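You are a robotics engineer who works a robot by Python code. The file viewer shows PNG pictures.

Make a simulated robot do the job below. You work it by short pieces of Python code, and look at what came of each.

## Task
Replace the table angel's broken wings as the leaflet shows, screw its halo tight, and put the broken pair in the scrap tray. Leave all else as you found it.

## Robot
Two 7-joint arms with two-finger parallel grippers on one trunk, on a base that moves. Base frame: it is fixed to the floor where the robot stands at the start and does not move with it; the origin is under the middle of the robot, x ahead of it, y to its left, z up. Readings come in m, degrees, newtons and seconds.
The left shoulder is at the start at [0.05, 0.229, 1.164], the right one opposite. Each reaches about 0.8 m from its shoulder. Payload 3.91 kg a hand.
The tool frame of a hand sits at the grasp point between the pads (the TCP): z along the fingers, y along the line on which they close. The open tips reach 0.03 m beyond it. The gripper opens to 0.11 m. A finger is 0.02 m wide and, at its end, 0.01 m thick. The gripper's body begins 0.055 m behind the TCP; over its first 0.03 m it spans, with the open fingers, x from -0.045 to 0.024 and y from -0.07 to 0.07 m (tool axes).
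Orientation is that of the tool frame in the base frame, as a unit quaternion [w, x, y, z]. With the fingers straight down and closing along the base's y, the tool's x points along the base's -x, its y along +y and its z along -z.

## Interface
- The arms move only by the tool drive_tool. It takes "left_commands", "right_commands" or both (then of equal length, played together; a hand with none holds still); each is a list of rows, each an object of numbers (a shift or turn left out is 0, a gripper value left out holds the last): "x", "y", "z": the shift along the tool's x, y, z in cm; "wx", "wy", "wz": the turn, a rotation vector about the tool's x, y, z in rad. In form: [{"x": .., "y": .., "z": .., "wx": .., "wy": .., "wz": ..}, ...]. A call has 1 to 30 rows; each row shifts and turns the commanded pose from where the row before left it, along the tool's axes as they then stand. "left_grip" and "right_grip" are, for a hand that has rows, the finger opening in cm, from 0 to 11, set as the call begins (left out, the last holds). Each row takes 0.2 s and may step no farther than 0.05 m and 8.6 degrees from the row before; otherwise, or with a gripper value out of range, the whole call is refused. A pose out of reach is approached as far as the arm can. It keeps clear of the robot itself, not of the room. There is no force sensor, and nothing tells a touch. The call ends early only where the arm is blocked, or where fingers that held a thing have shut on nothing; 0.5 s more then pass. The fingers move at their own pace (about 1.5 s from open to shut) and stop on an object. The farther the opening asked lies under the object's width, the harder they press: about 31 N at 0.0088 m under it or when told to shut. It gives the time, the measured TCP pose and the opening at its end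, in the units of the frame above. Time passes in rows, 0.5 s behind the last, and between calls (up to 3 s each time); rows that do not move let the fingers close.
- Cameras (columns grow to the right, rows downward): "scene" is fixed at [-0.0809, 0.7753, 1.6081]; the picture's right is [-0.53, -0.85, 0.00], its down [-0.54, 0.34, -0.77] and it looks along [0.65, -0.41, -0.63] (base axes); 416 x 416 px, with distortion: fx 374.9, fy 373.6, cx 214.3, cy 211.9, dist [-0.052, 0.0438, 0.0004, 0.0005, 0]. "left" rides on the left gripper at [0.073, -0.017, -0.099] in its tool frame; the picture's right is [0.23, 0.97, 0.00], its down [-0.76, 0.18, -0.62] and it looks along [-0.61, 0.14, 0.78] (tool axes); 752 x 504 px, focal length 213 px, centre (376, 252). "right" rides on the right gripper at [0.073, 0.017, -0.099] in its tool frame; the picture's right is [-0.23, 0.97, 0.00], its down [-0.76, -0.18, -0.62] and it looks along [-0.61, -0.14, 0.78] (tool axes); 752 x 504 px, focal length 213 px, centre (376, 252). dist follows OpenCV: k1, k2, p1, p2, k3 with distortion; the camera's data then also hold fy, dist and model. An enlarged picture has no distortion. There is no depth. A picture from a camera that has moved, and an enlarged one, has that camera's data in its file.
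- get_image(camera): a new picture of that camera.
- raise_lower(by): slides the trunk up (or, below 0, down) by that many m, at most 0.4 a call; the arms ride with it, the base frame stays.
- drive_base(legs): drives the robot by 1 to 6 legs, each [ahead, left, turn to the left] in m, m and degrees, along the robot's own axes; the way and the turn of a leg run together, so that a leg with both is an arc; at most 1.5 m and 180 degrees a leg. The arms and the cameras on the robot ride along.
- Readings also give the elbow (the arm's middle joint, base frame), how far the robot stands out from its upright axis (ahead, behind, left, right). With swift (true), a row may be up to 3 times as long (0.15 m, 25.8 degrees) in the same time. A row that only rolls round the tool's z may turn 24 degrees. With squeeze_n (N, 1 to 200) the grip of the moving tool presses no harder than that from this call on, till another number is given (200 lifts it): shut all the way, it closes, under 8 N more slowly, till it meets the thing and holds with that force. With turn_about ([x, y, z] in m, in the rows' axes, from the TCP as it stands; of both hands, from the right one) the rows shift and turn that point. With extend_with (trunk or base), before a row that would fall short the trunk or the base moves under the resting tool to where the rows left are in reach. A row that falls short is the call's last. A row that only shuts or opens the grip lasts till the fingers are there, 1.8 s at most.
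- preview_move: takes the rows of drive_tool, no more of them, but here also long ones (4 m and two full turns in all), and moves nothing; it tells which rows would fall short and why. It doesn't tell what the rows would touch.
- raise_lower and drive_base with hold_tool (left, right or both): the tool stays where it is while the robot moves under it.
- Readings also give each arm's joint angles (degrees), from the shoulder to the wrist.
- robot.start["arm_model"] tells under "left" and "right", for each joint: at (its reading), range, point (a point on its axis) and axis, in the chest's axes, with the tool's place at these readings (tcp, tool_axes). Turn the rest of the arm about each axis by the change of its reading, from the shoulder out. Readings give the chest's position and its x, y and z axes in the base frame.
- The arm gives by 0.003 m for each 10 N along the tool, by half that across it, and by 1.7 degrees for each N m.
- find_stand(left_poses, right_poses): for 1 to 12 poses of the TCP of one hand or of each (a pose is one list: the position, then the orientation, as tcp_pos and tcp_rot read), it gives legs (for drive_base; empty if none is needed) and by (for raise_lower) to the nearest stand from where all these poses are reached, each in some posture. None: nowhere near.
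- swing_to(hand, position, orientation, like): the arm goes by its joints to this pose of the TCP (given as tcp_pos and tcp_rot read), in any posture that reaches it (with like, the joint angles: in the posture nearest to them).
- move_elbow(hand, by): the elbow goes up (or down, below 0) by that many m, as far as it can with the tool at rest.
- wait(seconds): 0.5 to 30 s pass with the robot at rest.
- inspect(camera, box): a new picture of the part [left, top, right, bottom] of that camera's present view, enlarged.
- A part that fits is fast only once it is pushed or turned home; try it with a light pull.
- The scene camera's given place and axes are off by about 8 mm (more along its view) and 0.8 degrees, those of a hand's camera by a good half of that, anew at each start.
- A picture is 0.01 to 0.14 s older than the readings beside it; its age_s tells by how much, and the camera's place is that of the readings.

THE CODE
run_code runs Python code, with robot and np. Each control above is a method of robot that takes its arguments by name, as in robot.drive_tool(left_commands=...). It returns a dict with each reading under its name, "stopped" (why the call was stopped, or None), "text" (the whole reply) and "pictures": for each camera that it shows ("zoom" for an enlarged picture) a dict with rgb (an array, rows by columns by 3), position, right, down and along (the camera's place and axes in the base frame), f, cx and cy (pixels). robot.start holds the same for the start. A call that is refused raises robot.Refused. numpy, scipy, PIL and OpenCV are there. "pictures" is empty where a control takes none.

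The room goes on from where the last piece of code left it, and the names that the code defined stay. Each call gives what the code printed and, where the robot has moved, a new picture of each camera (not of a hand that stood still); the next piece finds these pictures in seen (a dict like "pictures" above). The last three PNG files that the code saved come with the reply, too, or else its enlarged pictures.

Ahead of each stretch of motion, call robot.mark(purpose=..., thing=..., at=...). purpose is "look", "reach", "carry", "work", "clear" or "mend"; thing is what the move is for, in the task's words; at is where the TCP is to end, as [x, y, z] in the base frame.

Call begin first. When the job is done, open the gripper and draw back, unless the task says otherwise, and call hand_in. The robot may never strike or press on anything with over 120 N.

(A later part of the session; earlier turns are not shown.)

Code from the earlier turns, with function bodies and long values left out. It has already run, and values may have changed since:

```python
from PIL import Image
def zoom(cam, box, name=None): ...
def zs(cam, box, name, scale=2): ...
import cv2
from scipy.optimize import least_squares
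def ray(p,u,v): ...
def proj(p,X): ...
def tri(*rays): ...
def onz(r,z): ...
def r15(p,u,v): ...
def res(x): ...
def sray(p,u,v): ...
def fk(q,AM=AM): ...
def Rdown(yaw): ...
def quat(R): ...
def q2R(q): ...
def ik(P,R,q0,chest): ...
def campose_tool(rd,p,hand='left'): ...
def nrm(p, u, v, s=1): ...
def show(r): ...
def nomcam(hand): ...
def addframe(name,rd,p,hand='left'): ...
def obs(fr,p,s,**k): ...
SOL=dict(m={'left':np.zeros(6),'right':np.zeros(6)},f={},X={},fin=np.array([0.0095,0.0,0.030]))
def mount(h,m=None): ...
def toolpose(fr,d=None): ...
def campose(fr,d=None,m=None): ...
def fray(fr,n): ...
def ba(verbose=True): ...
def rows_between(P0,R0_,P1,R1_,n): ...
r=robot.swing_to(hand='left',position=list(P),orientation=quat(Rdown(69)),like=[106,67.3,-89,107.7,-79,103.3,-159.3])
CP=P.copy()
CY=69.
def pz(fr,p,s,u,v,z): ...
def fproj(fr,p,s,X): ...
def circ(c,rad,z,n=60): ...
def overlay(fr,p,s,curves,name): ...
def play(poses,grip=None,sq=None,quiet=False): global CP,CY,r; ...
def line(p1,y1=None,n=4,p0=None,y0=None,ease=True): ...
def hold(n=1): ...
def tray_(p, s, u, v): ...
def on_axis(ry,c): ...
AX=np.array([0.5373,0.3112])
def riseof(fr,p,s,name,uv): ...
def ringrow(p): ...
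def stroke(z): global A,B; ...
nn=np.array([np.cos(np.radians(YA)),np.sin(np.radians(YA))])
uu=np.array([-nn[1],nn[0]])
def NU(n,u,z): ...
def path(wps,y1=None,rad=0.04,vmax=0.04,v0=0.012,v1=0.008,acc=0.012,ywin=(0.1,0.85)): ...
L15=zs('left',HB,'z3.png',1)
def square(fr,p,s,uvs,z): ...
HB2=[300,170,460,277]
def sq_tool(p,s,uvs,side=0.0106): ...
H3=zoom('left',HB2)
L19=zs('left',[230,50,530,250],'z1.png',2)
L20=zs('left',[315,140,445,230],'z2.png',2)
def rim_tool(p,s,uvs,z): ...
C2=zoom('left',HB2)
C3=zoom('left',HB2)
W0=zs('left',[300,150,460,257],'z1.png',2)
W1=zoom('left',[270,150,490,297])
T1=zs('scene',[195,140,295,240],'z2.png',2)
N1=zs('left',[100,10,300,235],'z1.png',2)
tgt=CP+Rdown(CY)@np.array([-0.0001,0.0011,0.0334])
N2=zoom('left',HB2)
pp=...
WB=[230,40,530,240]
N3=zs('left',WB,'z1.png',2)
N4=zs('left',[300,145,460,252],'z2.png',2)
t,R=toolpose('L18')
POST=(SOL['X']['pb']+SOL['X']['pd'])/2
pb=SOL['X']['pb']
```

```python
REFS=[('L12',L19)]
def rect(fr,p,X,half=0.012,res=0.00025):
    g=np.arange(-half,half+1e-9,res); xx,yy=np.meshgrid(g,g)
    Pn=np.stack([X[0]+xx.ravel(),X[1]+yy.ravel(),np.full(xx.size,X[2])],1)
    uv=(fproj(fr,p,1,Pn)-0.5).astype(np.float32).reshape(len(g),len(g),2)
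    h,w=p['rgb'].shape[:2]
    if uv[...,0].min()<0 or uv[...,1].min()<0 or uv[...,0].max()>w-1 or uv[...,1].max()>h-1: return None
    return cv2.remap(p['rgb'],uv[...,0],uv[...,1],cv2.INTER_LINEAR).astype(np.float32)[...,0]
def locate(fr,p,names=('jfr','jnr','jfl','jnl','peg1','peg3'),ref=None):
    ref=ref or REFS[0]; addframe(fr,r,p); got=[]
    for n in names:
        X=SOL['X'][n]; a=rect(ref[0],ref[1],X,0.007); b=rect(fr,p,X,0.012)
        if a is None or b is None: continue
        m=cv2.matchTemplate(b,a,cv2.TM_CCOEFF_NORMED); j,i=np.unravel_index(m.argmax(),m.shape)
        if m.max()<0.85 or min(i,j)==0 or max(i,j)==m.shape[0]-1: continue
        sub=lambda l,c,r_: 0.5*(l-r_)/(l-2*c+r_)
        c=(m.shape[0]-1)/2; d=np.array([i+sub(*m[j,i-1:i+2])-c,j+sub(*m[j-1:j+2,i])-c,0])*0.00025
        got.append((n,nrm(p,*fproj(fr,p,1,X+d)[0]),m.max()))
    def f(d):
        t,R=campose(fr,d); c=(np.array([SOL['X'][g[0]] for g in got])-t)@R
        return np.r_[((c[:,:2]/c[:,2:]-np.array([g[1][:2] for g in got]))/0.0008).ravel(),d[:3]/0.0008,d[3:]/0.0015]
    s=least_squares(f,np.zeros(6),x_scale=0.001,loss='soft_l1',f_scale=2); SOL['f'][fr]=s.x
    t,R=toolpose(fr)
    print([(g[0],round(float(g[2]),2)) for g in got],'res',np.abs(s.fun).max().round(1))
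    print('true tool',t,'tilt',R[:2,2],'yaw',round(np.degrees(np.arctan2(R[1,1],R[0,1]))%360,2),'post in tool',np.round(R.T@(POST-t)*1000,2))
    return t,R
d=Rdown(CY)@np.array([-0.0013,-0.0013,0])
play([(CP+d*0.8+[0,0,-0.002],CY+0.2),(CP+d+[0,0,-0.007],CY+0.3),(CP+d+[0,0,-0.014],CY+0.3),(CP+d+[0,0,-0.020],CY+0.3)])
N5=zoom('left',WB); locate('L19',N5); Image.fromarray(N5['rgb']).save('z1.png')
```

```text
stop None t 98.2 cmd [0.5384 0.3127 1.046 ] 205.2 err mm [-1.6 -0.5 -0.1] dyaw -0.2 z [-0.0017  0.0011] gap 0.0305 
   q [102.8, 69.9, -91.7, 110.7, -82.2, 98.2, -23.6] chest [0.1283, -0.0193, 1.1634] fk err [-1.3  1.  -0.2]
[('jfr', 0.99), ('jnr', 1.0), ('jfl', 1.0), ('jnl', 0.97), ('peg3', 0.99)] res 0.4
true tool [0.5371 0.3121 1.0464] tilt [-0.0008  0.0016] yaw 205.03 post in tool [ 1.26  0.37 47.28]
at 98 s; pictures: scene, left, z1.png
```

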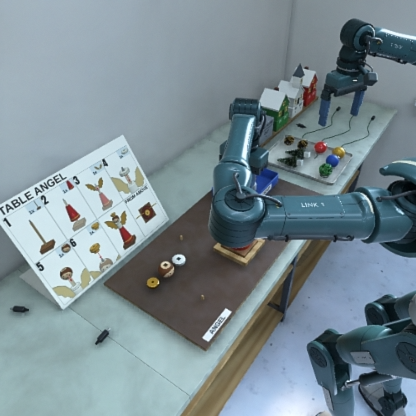

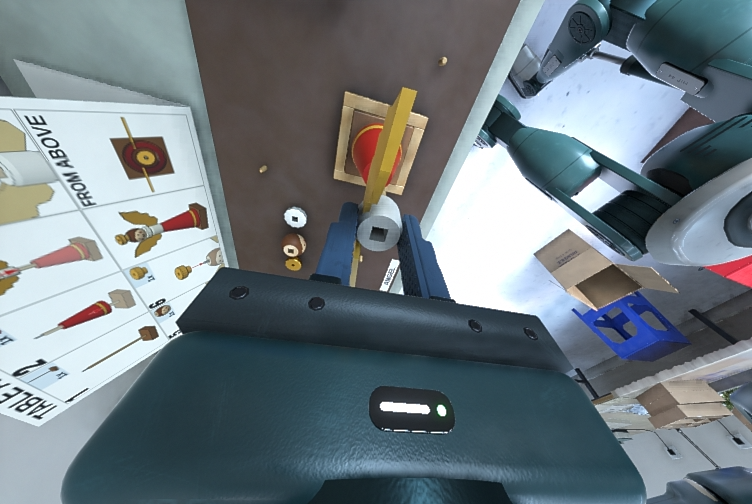

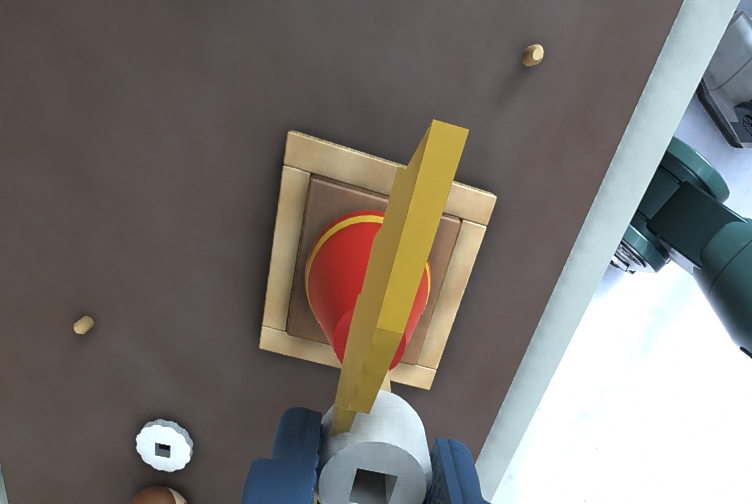

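```python
xy=[0.5383,0.3117]
play([(np.r_[xy,z],CY-0.1) for z in [1.043,1.040,1.037,1.033,1.028]])
N6=zoom('left',WB); locate('L20',N6); N7=zs('left',[300,145,460,252],'z2.png',1)
```

```text
stop None t 99.5 cmd [0.5383 0.3117 1.028 ] 205.1 err mm [-0.6 -0.7  0.5] dyaw -0.1 z [-0.0017  0.0011] gap 0.0305 
   q [100.8, 70.1, -92.5, 111.4, -83.8, 95.9, -23.4] chest [0.1284, -0.0193, 1.1634] fk err [-0.7  0.5  0.5]
[('jfr', 1.0), ('jnr', 0.99), ('jfl', 1.0), ('jnl', 0.97), ('peg3', 0.99)] res 0.6
true tool [0.5374 0.3112 1.0289] tilt [-0.0019  0.001 ] yaw 205.03 post in tool [ 0.36  0.27 29.77]
at 100 s; pictures: scene, left, z2.png
```

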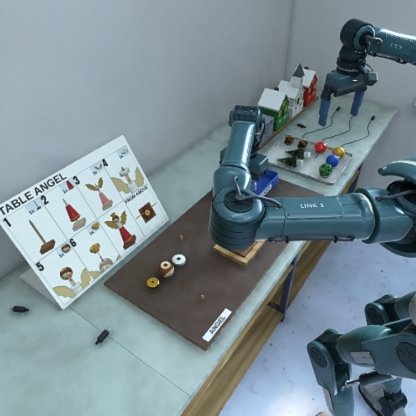

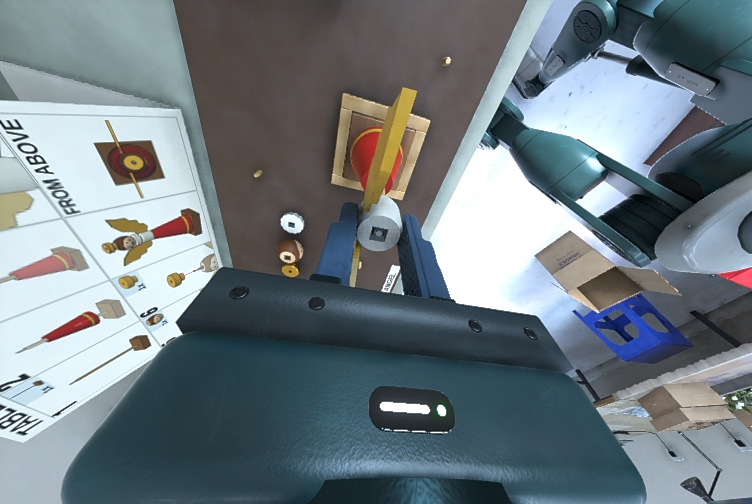

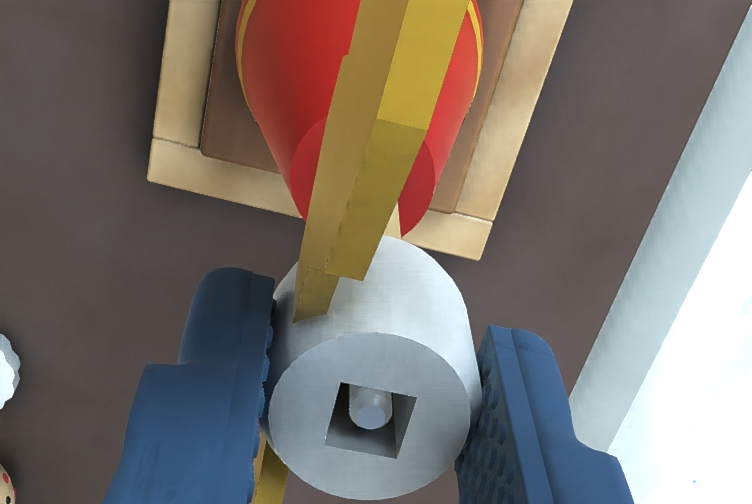

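```python
play(path([[0.5381,0.3113,0.9685]],v0=0.01,v1=0.004,acc=0.006,vmax=0.016))
N8=zoom('left',[270,150,490,297])
assert r['stopped'] is None and abs(r['left_tcp_pos'][2]-0.9695)<0.003
robot.mark(purpose='clear',thing='new wings',at=list(CP+[0,0,0.09]))
play(hold(1),grip=5.0)
N9=zoom('left',[270,150,490,297]); locate('L21',zoom('left',WB))
Image.fromarray(np.vstack([np.hstack([W1['rgb'],N8['rgb']]),np.hstack([N9['rgb'],N9['rgb']*0])])).save('z1.png')
```

```text
stop None t 101.0 cmd [0.5381 0.3113 0.9685] 205.1 err mm [-0.7 -0.8  1.6] dyaw -0.1 z [-0.0017  0.0011] gap 0.0305 
   q [93.7, 70.5, -95.3, 112.2, -89.6, 88.0, -23.3] chest [0.1281, -0.0193, 1.1634] fk err [0.3 0.5 0.2]
stop None t 101.7 cmd [0.5381 0.3113 0.9685] 205.1 err mm [-0.2 -1.1  1.4] dyaw -0.1 z [-0.0017  0.0011] gap 0.0498 
   q [93.6, 70.5, -95.3, 112.2, -89.6, 88.0, -23.3] chest [0.1284, -0.0194, 1.1634] fk err [-0.1  0.5 -0.4]
[('jfr', 0.99), ('jnr', 0.99), ('jnl', 0.92)] res 0.7
true tool [0.5384 0.3105 0.9693] tilt [-0.0014  0.002 ] yaw 204.99 post in tool [ -0.85   0.91 -29.9 ]
at 102 s; pictures: scene, left, z1.png
```

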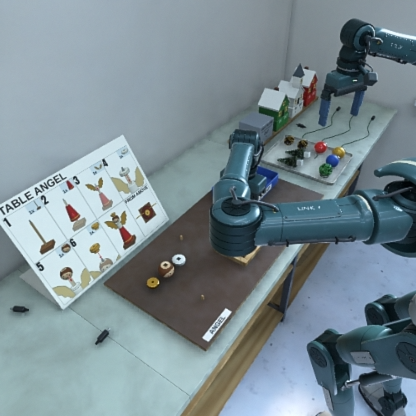

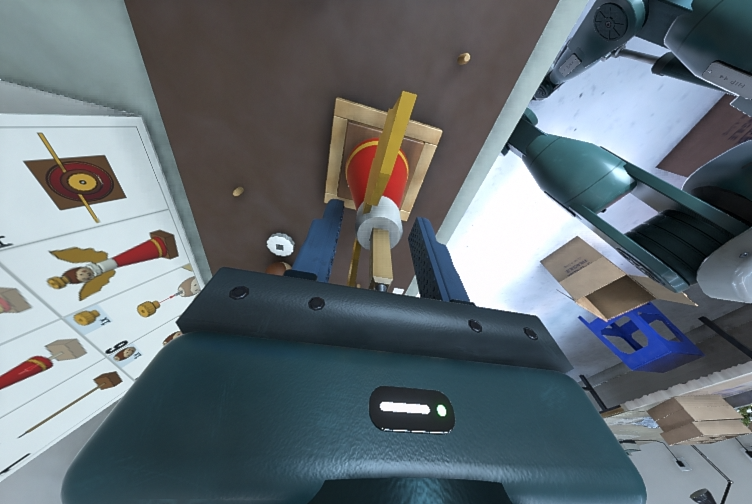

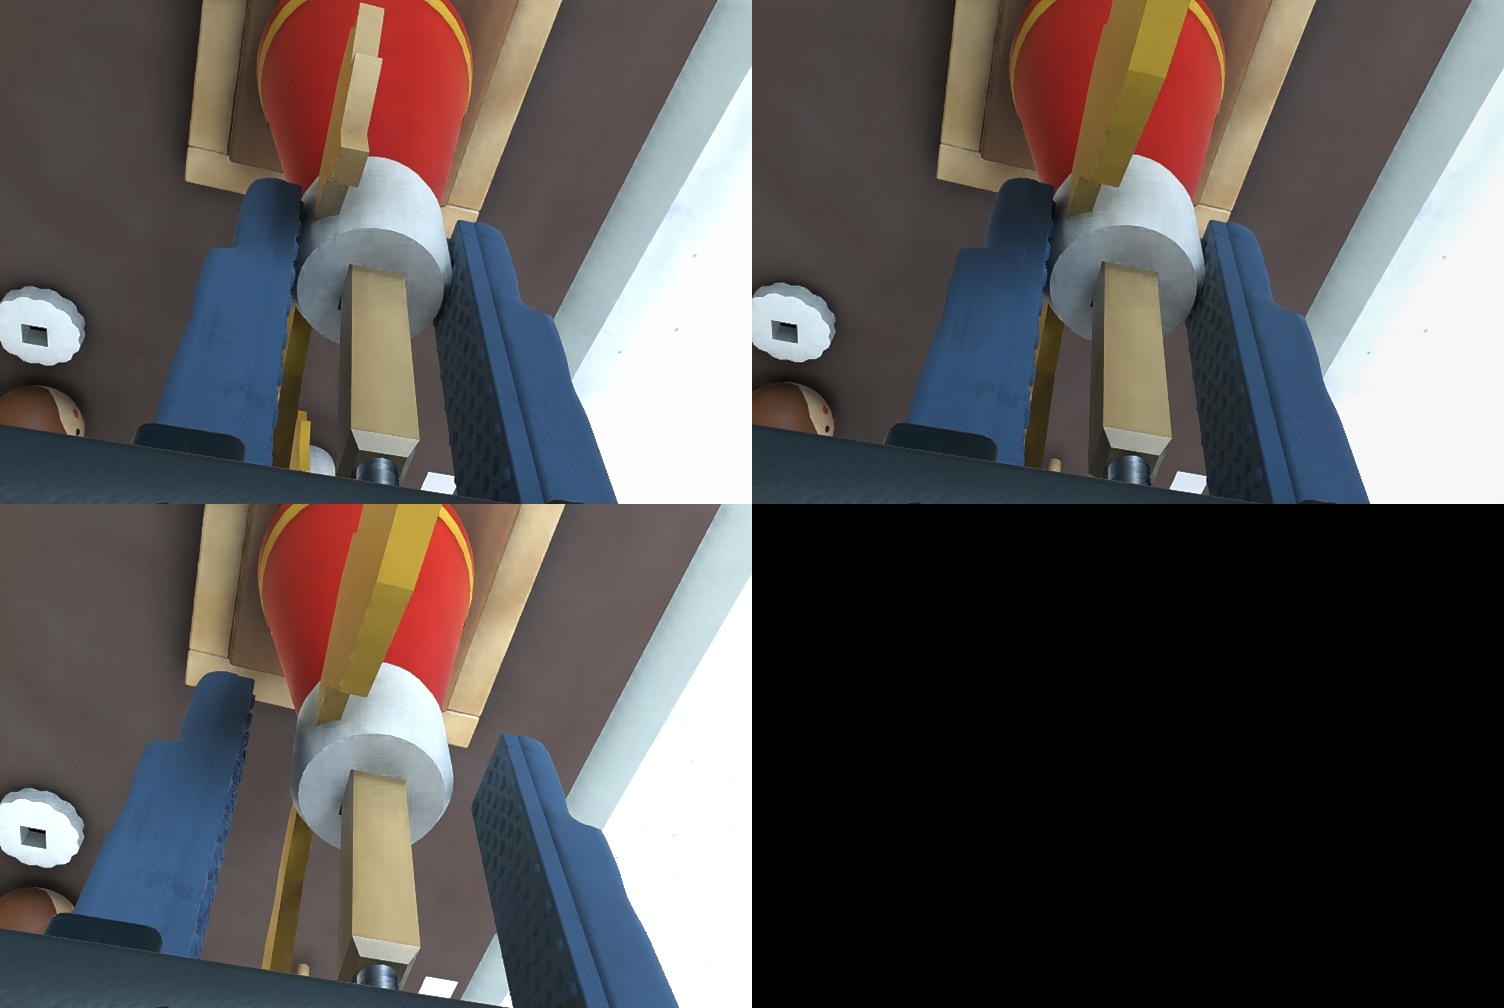

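```python
CC=(SOL['X']['ca']+SOL['X']['cc'])/2
robot.mark(purpose='reach',thing='collar',at=[*CC[:2],0.846])
pp=path([[*CP[:2],1.07],[CC[0]-0.0007,CC[1],1.05],[CC[0]-0.0007,CC[1],0.860]],y1=204.8,rad=[0.018,0.08],v0=0.014,acc=0.012,v1=0.008)
play(pp)
C4=zs('left',[315,165,445,252],'z1.png',2)
```

```text
stop None t 104.8 cmd [0.579 0.488 0.86 ] 204.8 err mm [ 1.8 -1.7  0.1] dyaw -0.3 z [-0.0017  0.0011] gap 0.0498 
   q [81.3, 71.5, -99.5, 77.7, -89.1, 72.2, -59.2] chest [0.1292, -0.0198, 1.1637] fk err [ 1.  -0.9  0.8]
at 105 s; pictures: scene, left, z1.png
```

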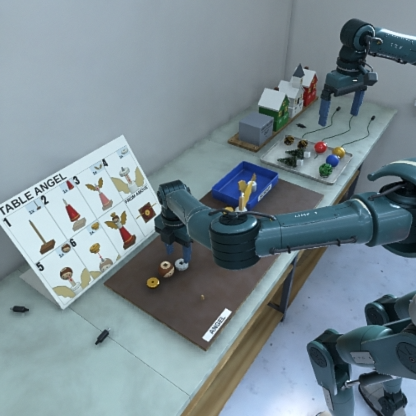

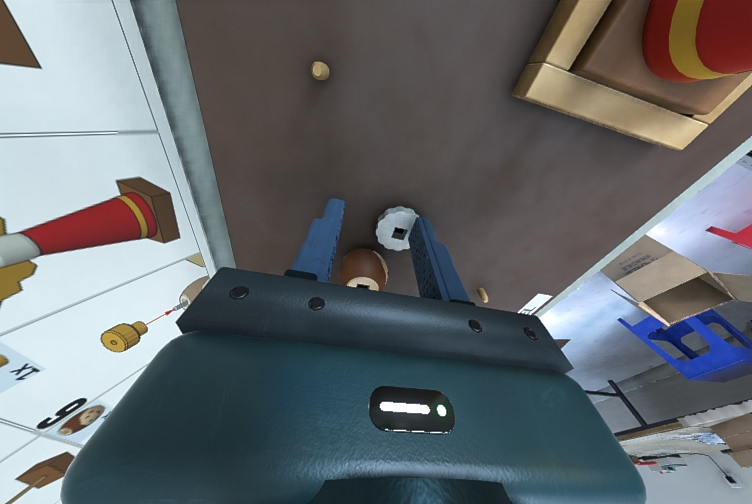

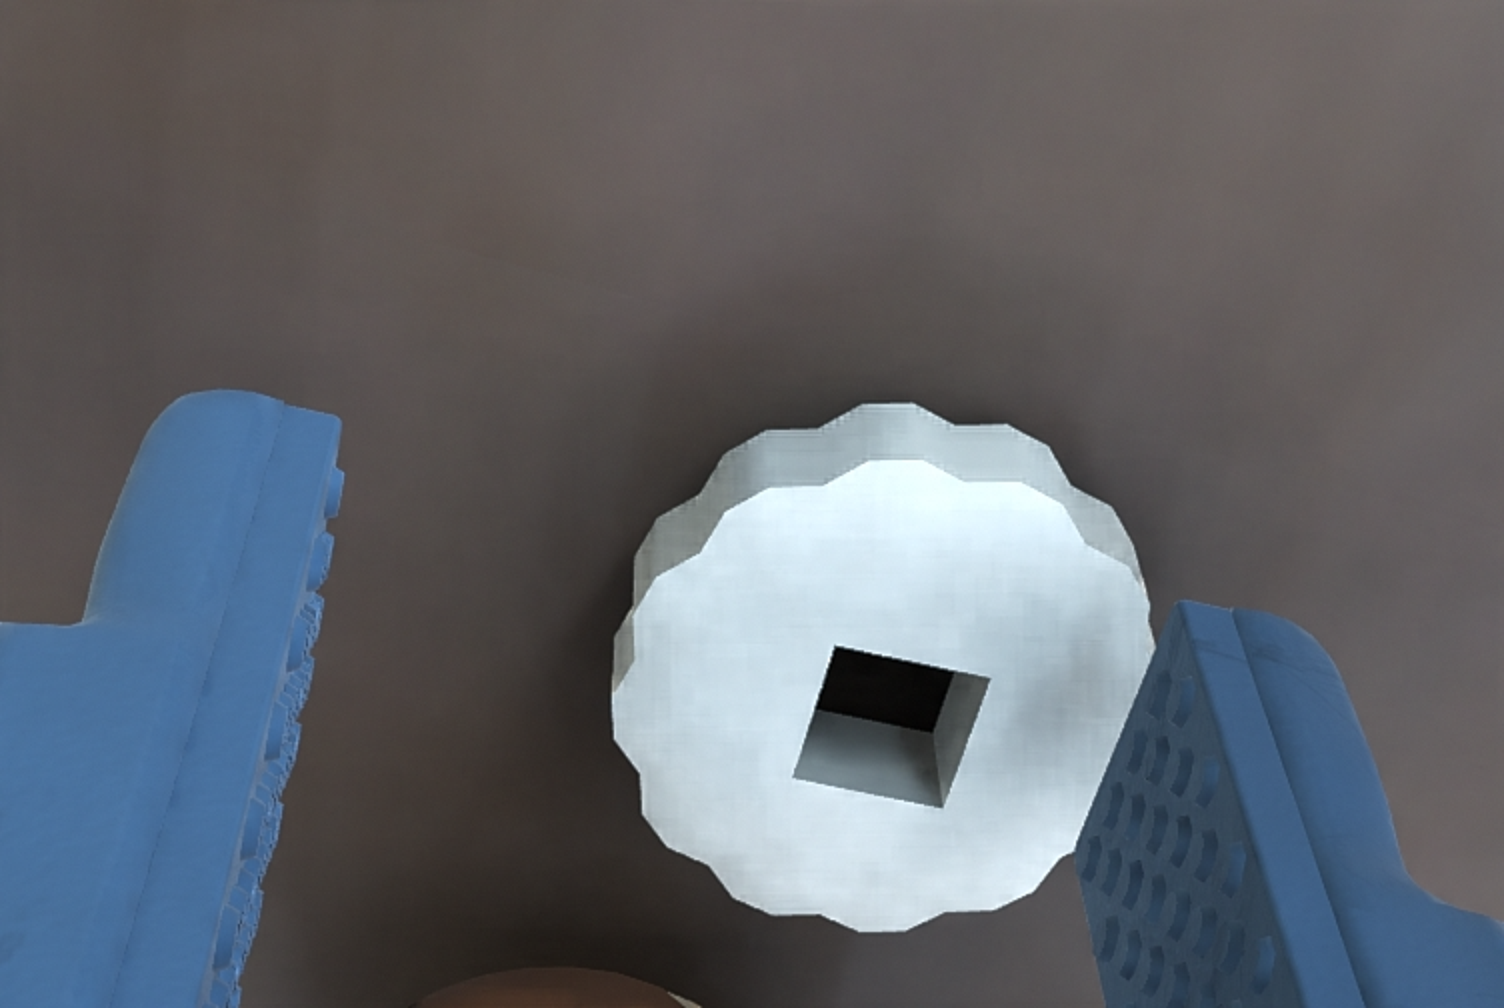

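```python
CUV=[(834,644),(991,678),(943,809),(792,777)]
sq_tool(C4,2,CUV); addframe('L22',r,C4)
c=square('L22',C4,2,CUV,0.8222); print('was',CC)
Sz=zs('scene',[135,230,215,310],'z1.png',2)
print('pred collar',fproj('S',Sz,2,CC),'head',fproj('S',Sz,2,(SOL['X']['ha']+SOL['X']['hc'])/2),'halo',fproj('S',Sz,2,SOL['X']['halop']))
C5=zs('left',[315,165,445,252],'z2.png',1)
print(r['text'])
```

```text
tool centre [-6.9099 12.5149 36.0693] sides [10.6316 10.5999 10.6239 10.5447] yaw rel tool [-0.4 -0.1 -0.7 -0.1] -0.34
centre [0.5661 0.4883 0.8222] sides [10.772  10.7605 10.7669 10.7042] ang rel jig [-0.1  0.3 -0.4  0.3] 0.02 tool yaw rel jig 0.34 in tool [-8.0031 12.9528 37.8957] tool [0.5813 0.4862 0.8601]
was [0.5797 0.488  0.8227]
pred collar [[452.3448 299.8982]] head [[319.9684 361.7133]] halo [[187.1836 540.6407]]
clock: 104.8
left_tcp_pos: [0.5808, 0.4863, 0.8601]
left_tcp_rot: [0.0, 0.841, -0.541, -0.001]
left_finger_gap: 0.0498
left_joint angles: [81.3, 71.5, -99.5, 77.7, -89.1, 72.2, -59.2]
left_elbow: [0.291, 0.4954, 1.1445]
right_tcp_pos: [0.5454, -0.0065, 1.1645]
right_tcp_rot: [0.001, 0.001, 1.0, 0.001]
right_finger_gap: 0.11
right_joint angles: [108.5, 10.1, -78.4, 84.5, -72.6, 105.8, -101.3]
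right_elbow: [0.4703, -0.2848, 1.2656]
left joints allow a turn about the tool's z of: [110.0, -230.0]
trunk travel left (down, up): [-0.384, 0.119]
robot x, y, heading: [0.1292, -0.0216, -0.3]
stands out: [0.522, 0.295, 0.573, 0.325]
chest position: [0.1292, -0.0198, 1.1637]
chest axes: [[1.0, -0.0009, 0.0], [0.0009, 1.0, 0.0], [0.0, 0.0, 1.0]]
at 105 s; pictures: z1.png, z2.png
```

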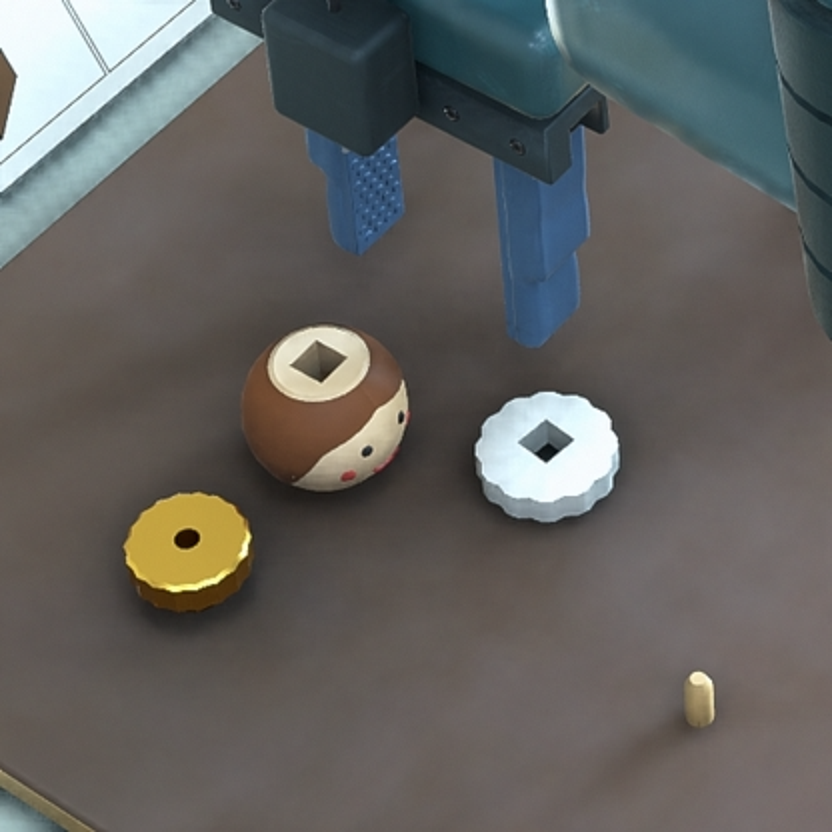

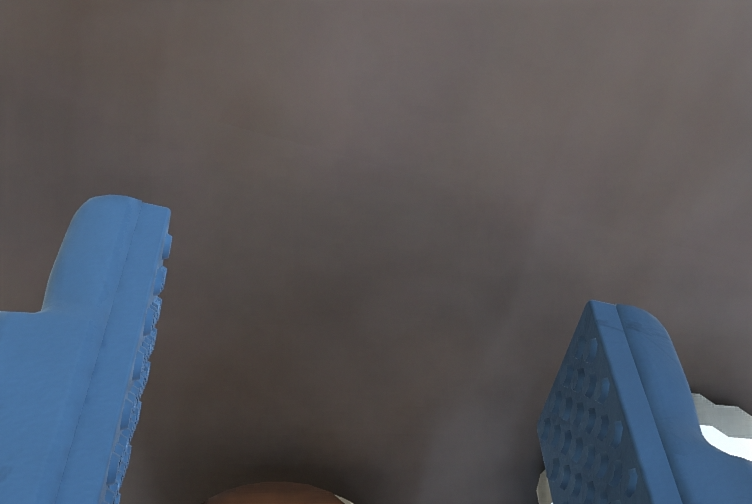

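```python
Sz2=zs('scene',[135,230,215,310],'z1.png',2)
C6=zs('left',[370,190,500,290],'z2.png',1.5)
print(np.abs(Sz2['rgb'].astype(float)-Sz['rgb']).mean())
square('S',Sz,2,[(549,419),(575,440),(544,462),(518,441)],0.8222)
square('S',Sz,2,[(320,340),(348,360),(319,382),(290,361)],0.8478); print((SOL['X']['ha']+SOL['X']['hc'])/2)
```

```text
0.7987279647435898
centre [0.5229 0.4894 0.8222] sides [10.1856 10.667  10.1298 10.7246] ang rel jig [-10.5 -11.5 -10.2 -11.2] -10.85 tool yaw rel jig 34.17 in tool [ -72.2658  164.03   1008.8242] tool [-0.0869  0.7683  1.597 ]
centre [0.5571 0.536  0.8478] sides [10.5323 10.0542 10.9213 10.0563] ang rel jig [-6.6 -7.5 -6.7 -9.7] -7.61 tool yaw rel jig 34.17 in tool [-130.0117  141.4519  996.4986] tool [-0.0869  0.7683  1.597 ]
[0.5567 0.536  0.8478]
at 105 s; pictures: z1.png, z2.png
```

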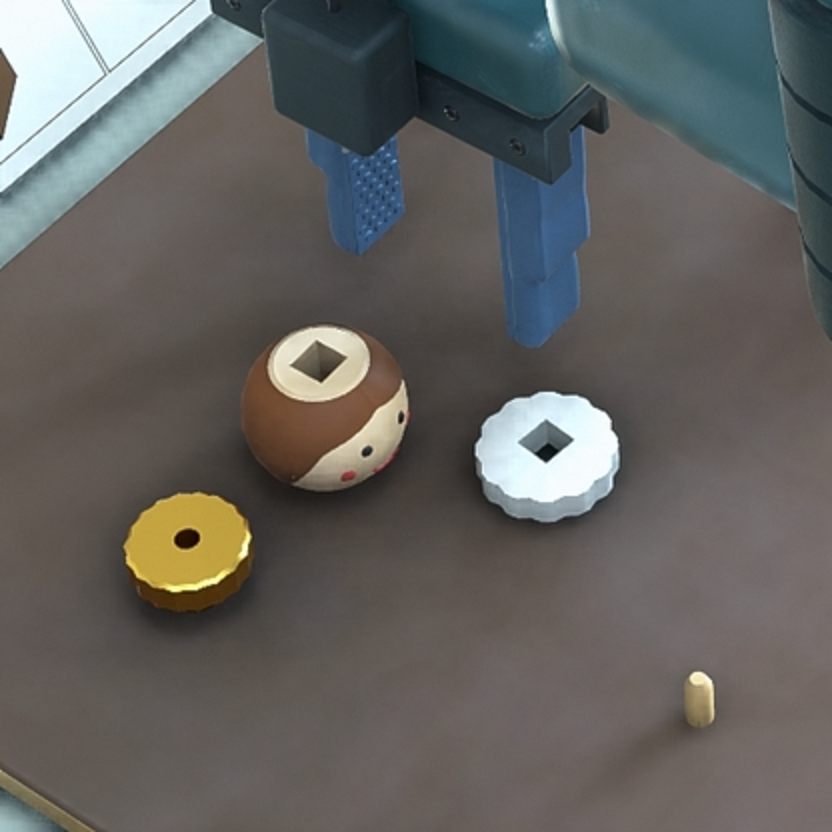

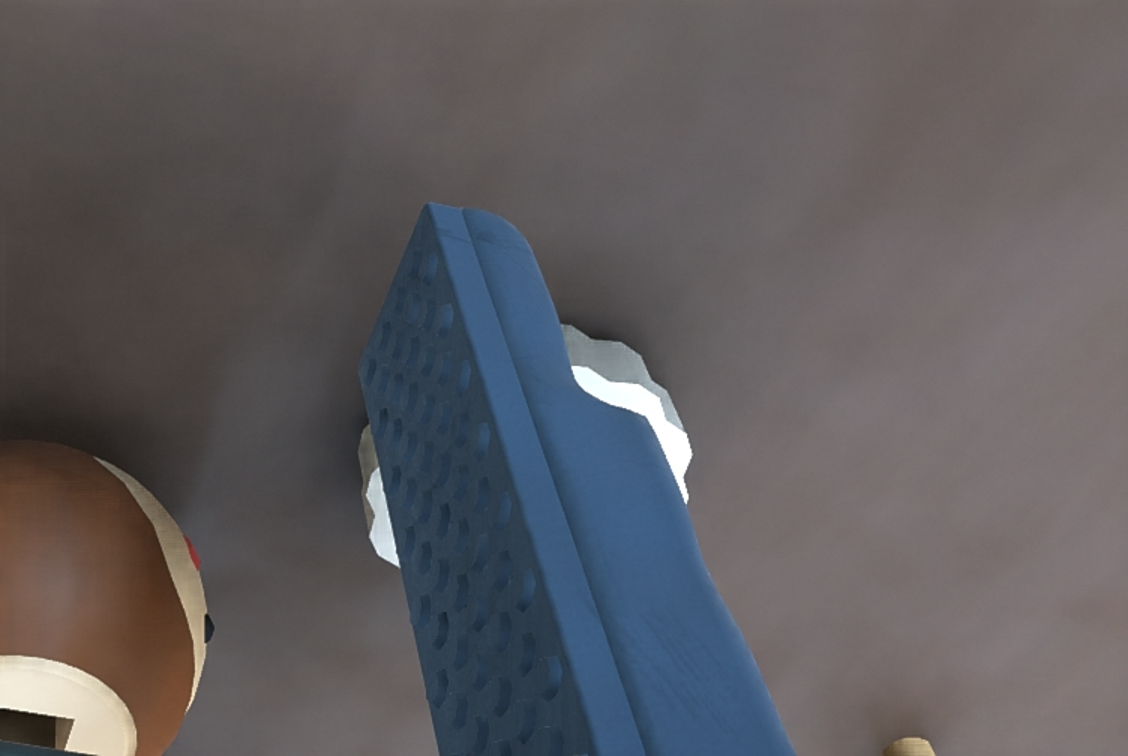

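```python
Sz3=zoom('scene',[143,236,211,304])
c1=fproj('S',Sz3,1,[0.5229,0.4894,0.8222])[0]; c2=fproj('S',Sz3,1,(SOL['X']['ha']+SOL['X']['hc'])/2)[0]
out=[]
for c,X in [(c1,np.array([0.5229,0.4894,0.8222])),(c2,np.array([0.5571,0.536,0.8478]))]:
    x0,y0=int(c[0])-25,int(c[1])-25; im=cv2.resize(Sz3['rgb'][y0:y0+50,x0:x0+50],None,fx=14,fy=14,interpolation=cv2.INTER_CUBIC)
    Q=np.array([X+np.r_[a*nn*0.0053+b*uu*0.0053,0] for a,b in [(1,1),(1,-1),(-1,-1),(-1,1)]])
    cv2.polylines(im,[((fproj('S',Sz3,1,Q)-[x0,y0])*14).astype(np.int32)],True,(255,0,0),1); out.append(im)
Image.fromarray(np.hstack(out)).save('z1.png')
```

```text
at 105 s; pictures: z1.png
```

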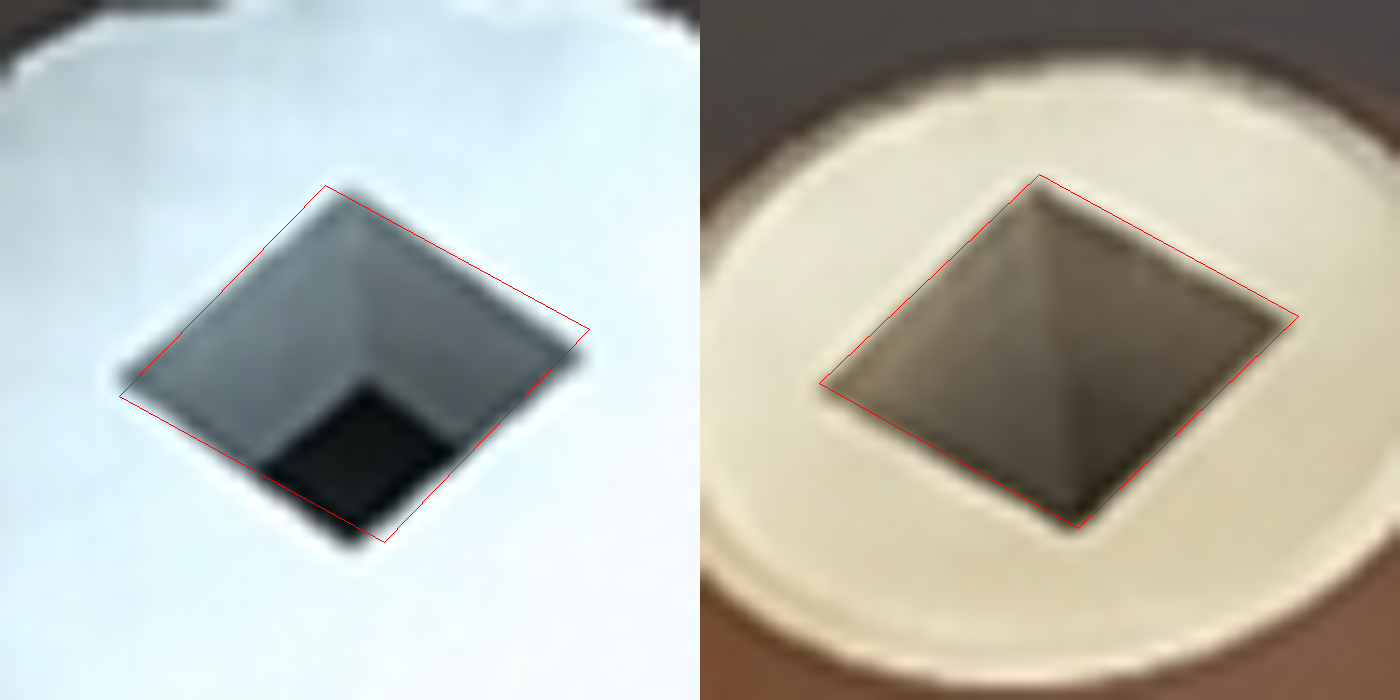

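```python
Z=zoom('scene',[305,40,395,130])
Rr=q2R(r['right_tcp_rot']);tr=np.array(r['right_tcp_pos'])
def boxc(t,R,x0,x1,y0,y1,z): return np.array([t+R@[x,y,z] for x,y in [(x0,y0),(x1,y0),(x1,y1),(x0,y1),(x0,y0)]])
overlay('S',Z,2,[boxc(tr,Rr,0.053,0.10,-0.008,0.042,-0.105),boxc(tr,Rr,-0.024,0.024,-0.07,0.07,-0.055)],'z1.png')
Z2=zoom('scene',[140,180,220,260]); t,R=toolpose('L22')
overlay('S',Z2,2,[boxc(t,R,0.053,0.10,0.008,-0.042,-0.105),boxc(t,R,-0.024,0.024,-0.07,0.07,-0.055)],'z2.png')
```

```text
at 105 s; pictures: z1.png, z2.png
```

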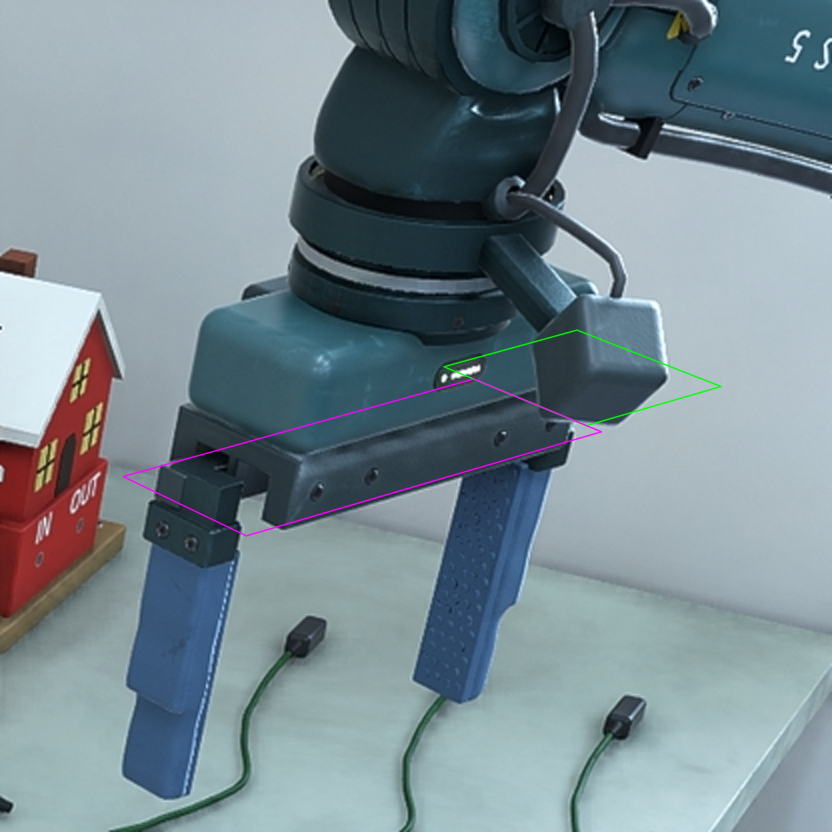

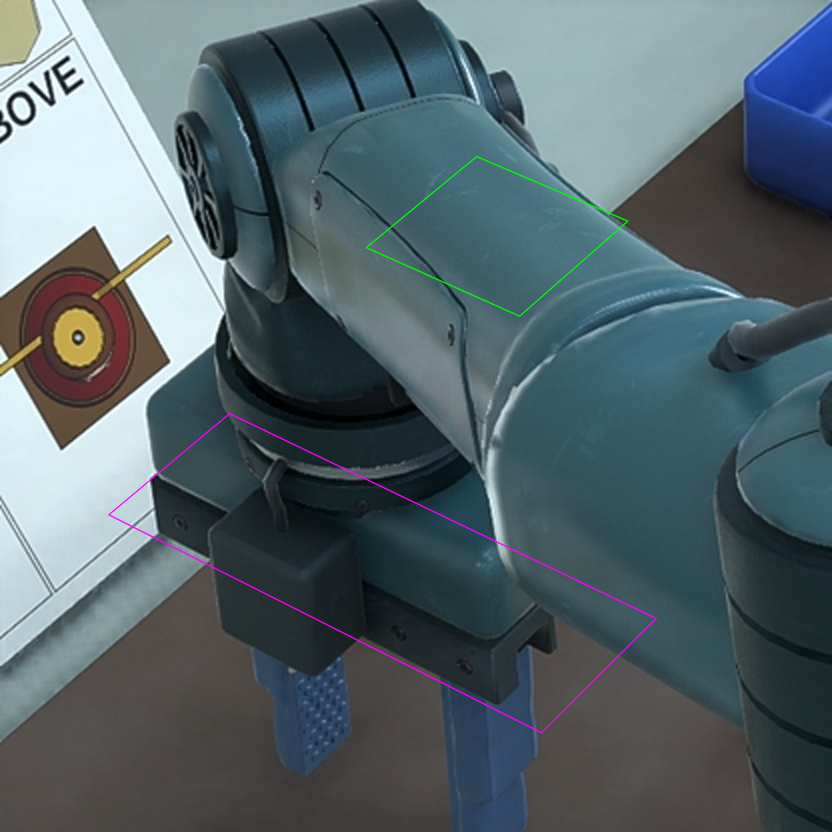

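```python
CC=np.array([0.5226,0.4894,0.8222])
robot.mark(purpose='reach',thing='collar',at=[*CC[:2],0.846])
g=CC[:2]-0.0012*uu-[0.0006,0]
pp=path([np.r_[g-0.016*uu+0.004*nn,0.864],np.r_[g,0.859]],y1=204.5-7.5,rad=[0.03],v0=0.012,v1=0.008,acc=0.006,ywin=(0,1))
play(pp,grip=4.5)
C7=zs('left',[315,165,445,252],'z1.png',2); addframe('L23',r,C7)
```

```text
stop None t 106.5 cmd [0.5225 0.4883 0.859 ] 197.0 err mm [ 1.9 -0.5  0.5] dyaw -0.17 z [0.0024 0.0032] gap 0.0444 
   q [80.0, 81.9, -99.5, 90.9, -92.0, 70.5, -63.7] chest [0.1292, -0.0198, 1.1637] fk err [ 1.1 -0.2  0.4]
at 107 s; pictures: scene, left, z1.png
```

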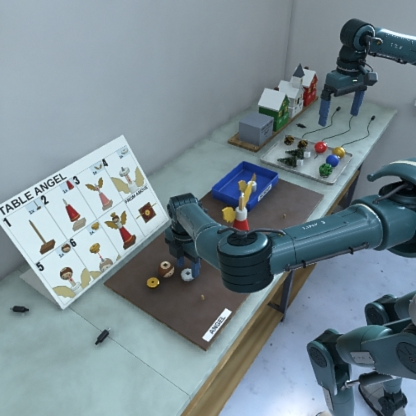

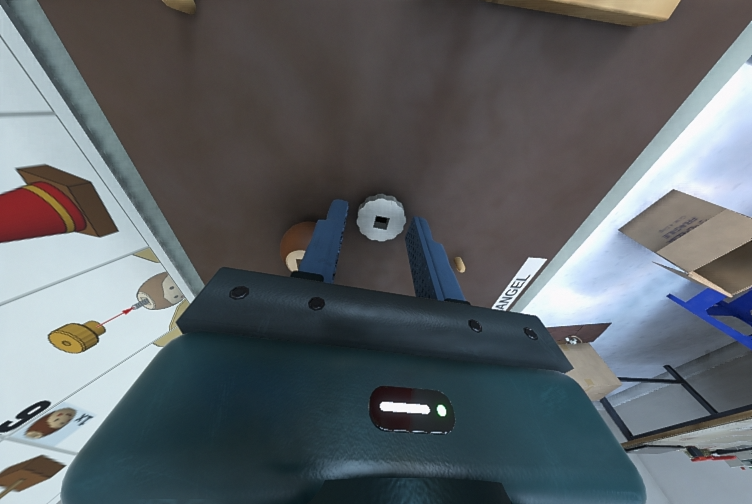

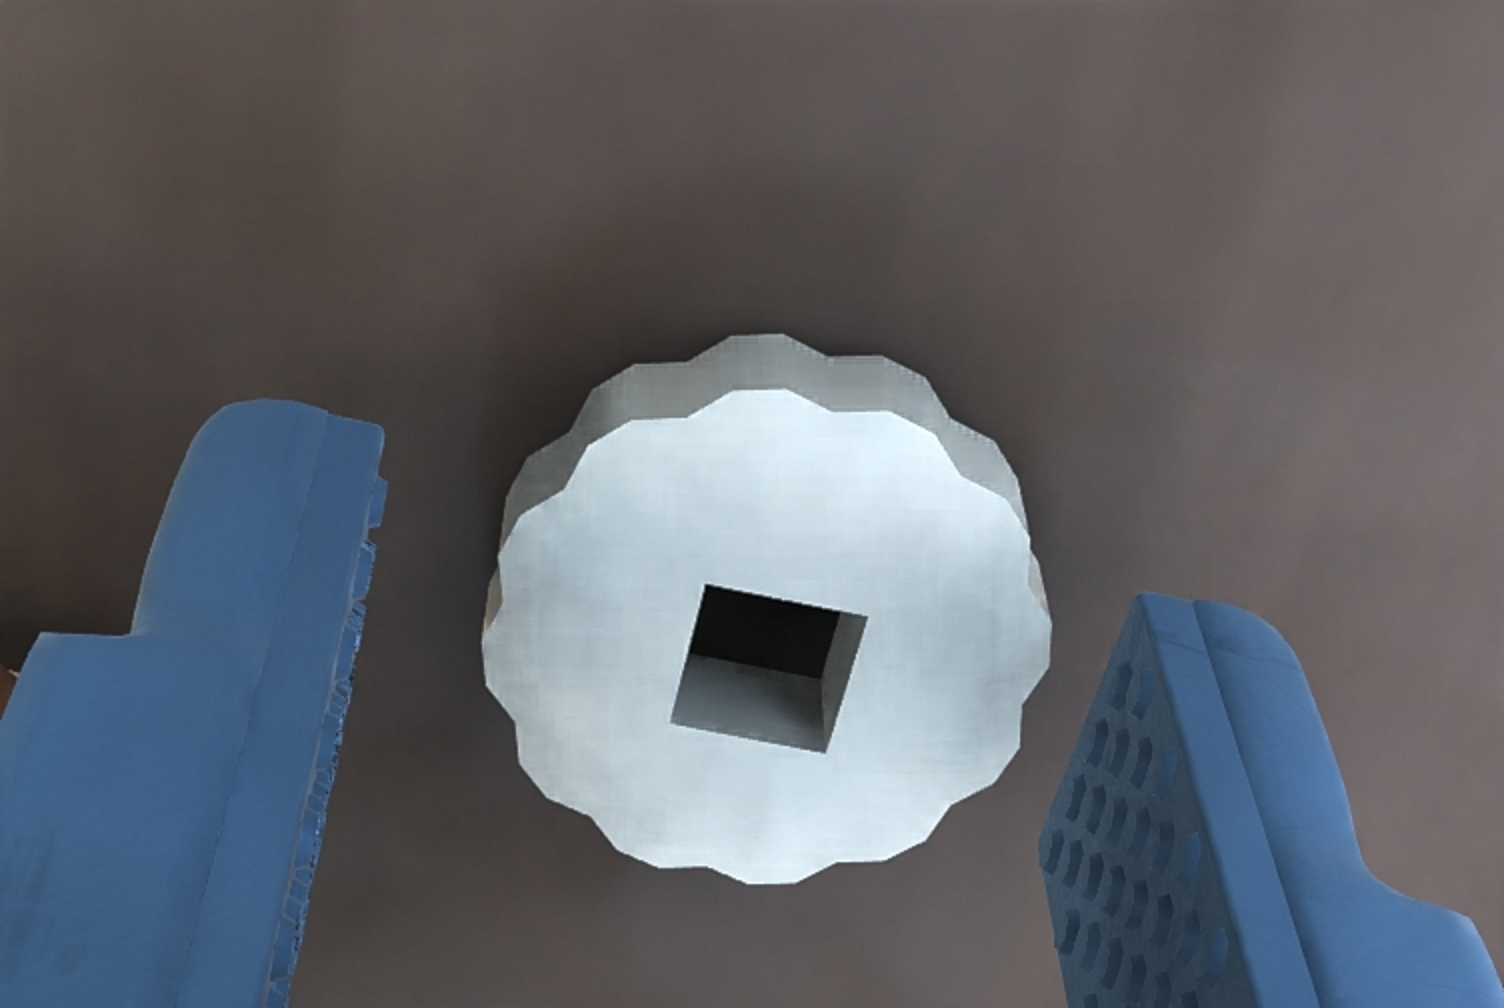

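```python
CUV=[(705,583),(869,616),(826,754),(669,722)]
sq_tool(C7,2,CUV); square('L23',C7,2,CUV,0.8226)
print('earlier grip'); sq_tool(C2,1,[(340.5,230.5),(413.5,245),(395.5,305),(325,291)])
C8=zoom('left',[315,165,445,252]); print(np.abs(C8['rgb'].astype(float)-C7['rgb']).mean())
t,R=toolpose('L23'); print('head in tool',R.T@((SOL['X']['ha']+SOL['X']['hc'])/2-t))
```

```text
tool centre [-3.598   3.2436 34.5522] sides [10.6439 10.6341 10.6232 10.4988] yaw rel tool [ 0.6  0.5 -0.1  0.6] 0.41
centre [0.5195 0.4915 0.8226] sides [10.8336 10.8473 10.8149 10.7116] ang rel jig [-6.6 -6.8 -7.3 -6.7] -6.86 tool yaw rel jig -7.33 in tool [-5.058   3.6816 37.0659] tool [0.5244 0.4876 0.8597]
earlier grip
tool centre [ 0.4847 -0.1612 21.289 ] sides [10.6411 10.5647 10.7442 10.45  ] yaw rel tool [ 0.6  0.9 -0.   0.3] 0.46
1.8913760835303388
head in tool [-0.037  -0.0449  0.0121]
at 107 s; pictures: 182_zoom.png
```

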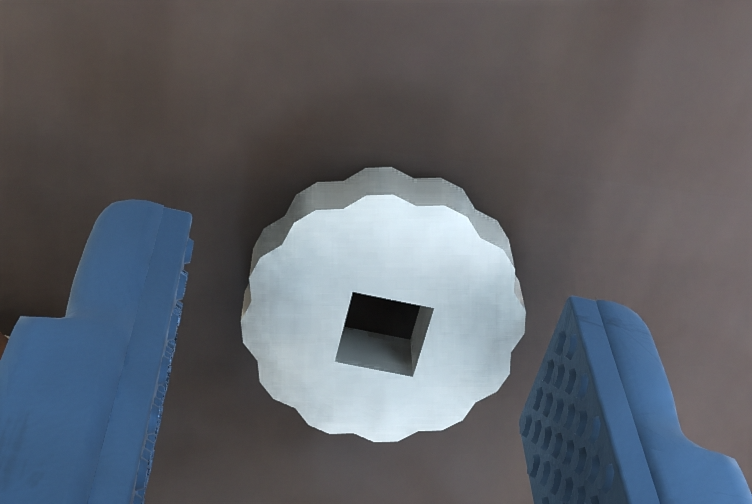

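```python
rim=[(785,389),(890,411),(936,434),(1005,497),(1052,622),(1048,669),(1020,749),(996,783),(928,839),(886,861),(797,884),(750,885),(658,868),(617,850),(547,797),(520,764),(484,682),(499,555),(519,515),(588,445),(631,420),(733,390)]
for z in [.0345,.037,.039]: print(z,rim_tool(C7,2,rim,z))
Rc=Rdown(CY)
play([(CP+Rc@np.array(v)/1000,CY+0.3) for v in [(-2.8,2.6,1.5),(-3.8,3.3,4.5),(-3.8,3.3,9),(-3.8,3.3,13.0)]])
C9=zoom('left',HB2)
play(hold(1),grip=0)
C10=zs('left',HB2,'z1.png',2); Image.fromarray(C9['rgb']).save('z2.png')
```

```text
0.0345 [-2.4683  2.907  18.2175]
0.037 [-3.8996  3.3372 18.5512]
0.039 [-5.0446  3.6813 18.8182]
stop None t 107.7 cmd [0.5182 0.491  0.846 ] 197.3 err mm [ 0.7 -0.1  0.5] dyaw -0.47 z [0.0012 0.0016] gap 0.0444 
   q [78.3, 82.0, -100.2, 90.4, -92.1, 68.2, -64.1] chest [0.1291, -0.0198, 1.1637] fk err [-0.2  0.5 -0.3]
stop None t 108.5 cmd [0.5182 0.491  0.846 ] 197.3 err mm [ 0.8 -0.4  0.8] dyaw -0.47 z [0.0012 0.0016] gap 0.0364 
   q [78.4, 82.0, -100.2, 90.5, -92.1, 68.3, -64.1] chest [0.1291, -0.0198, 1.1637] fk err [-0.1 -0.1  0.3]
at 109 s; pictures: scene, left, z1.png, z2.png
```

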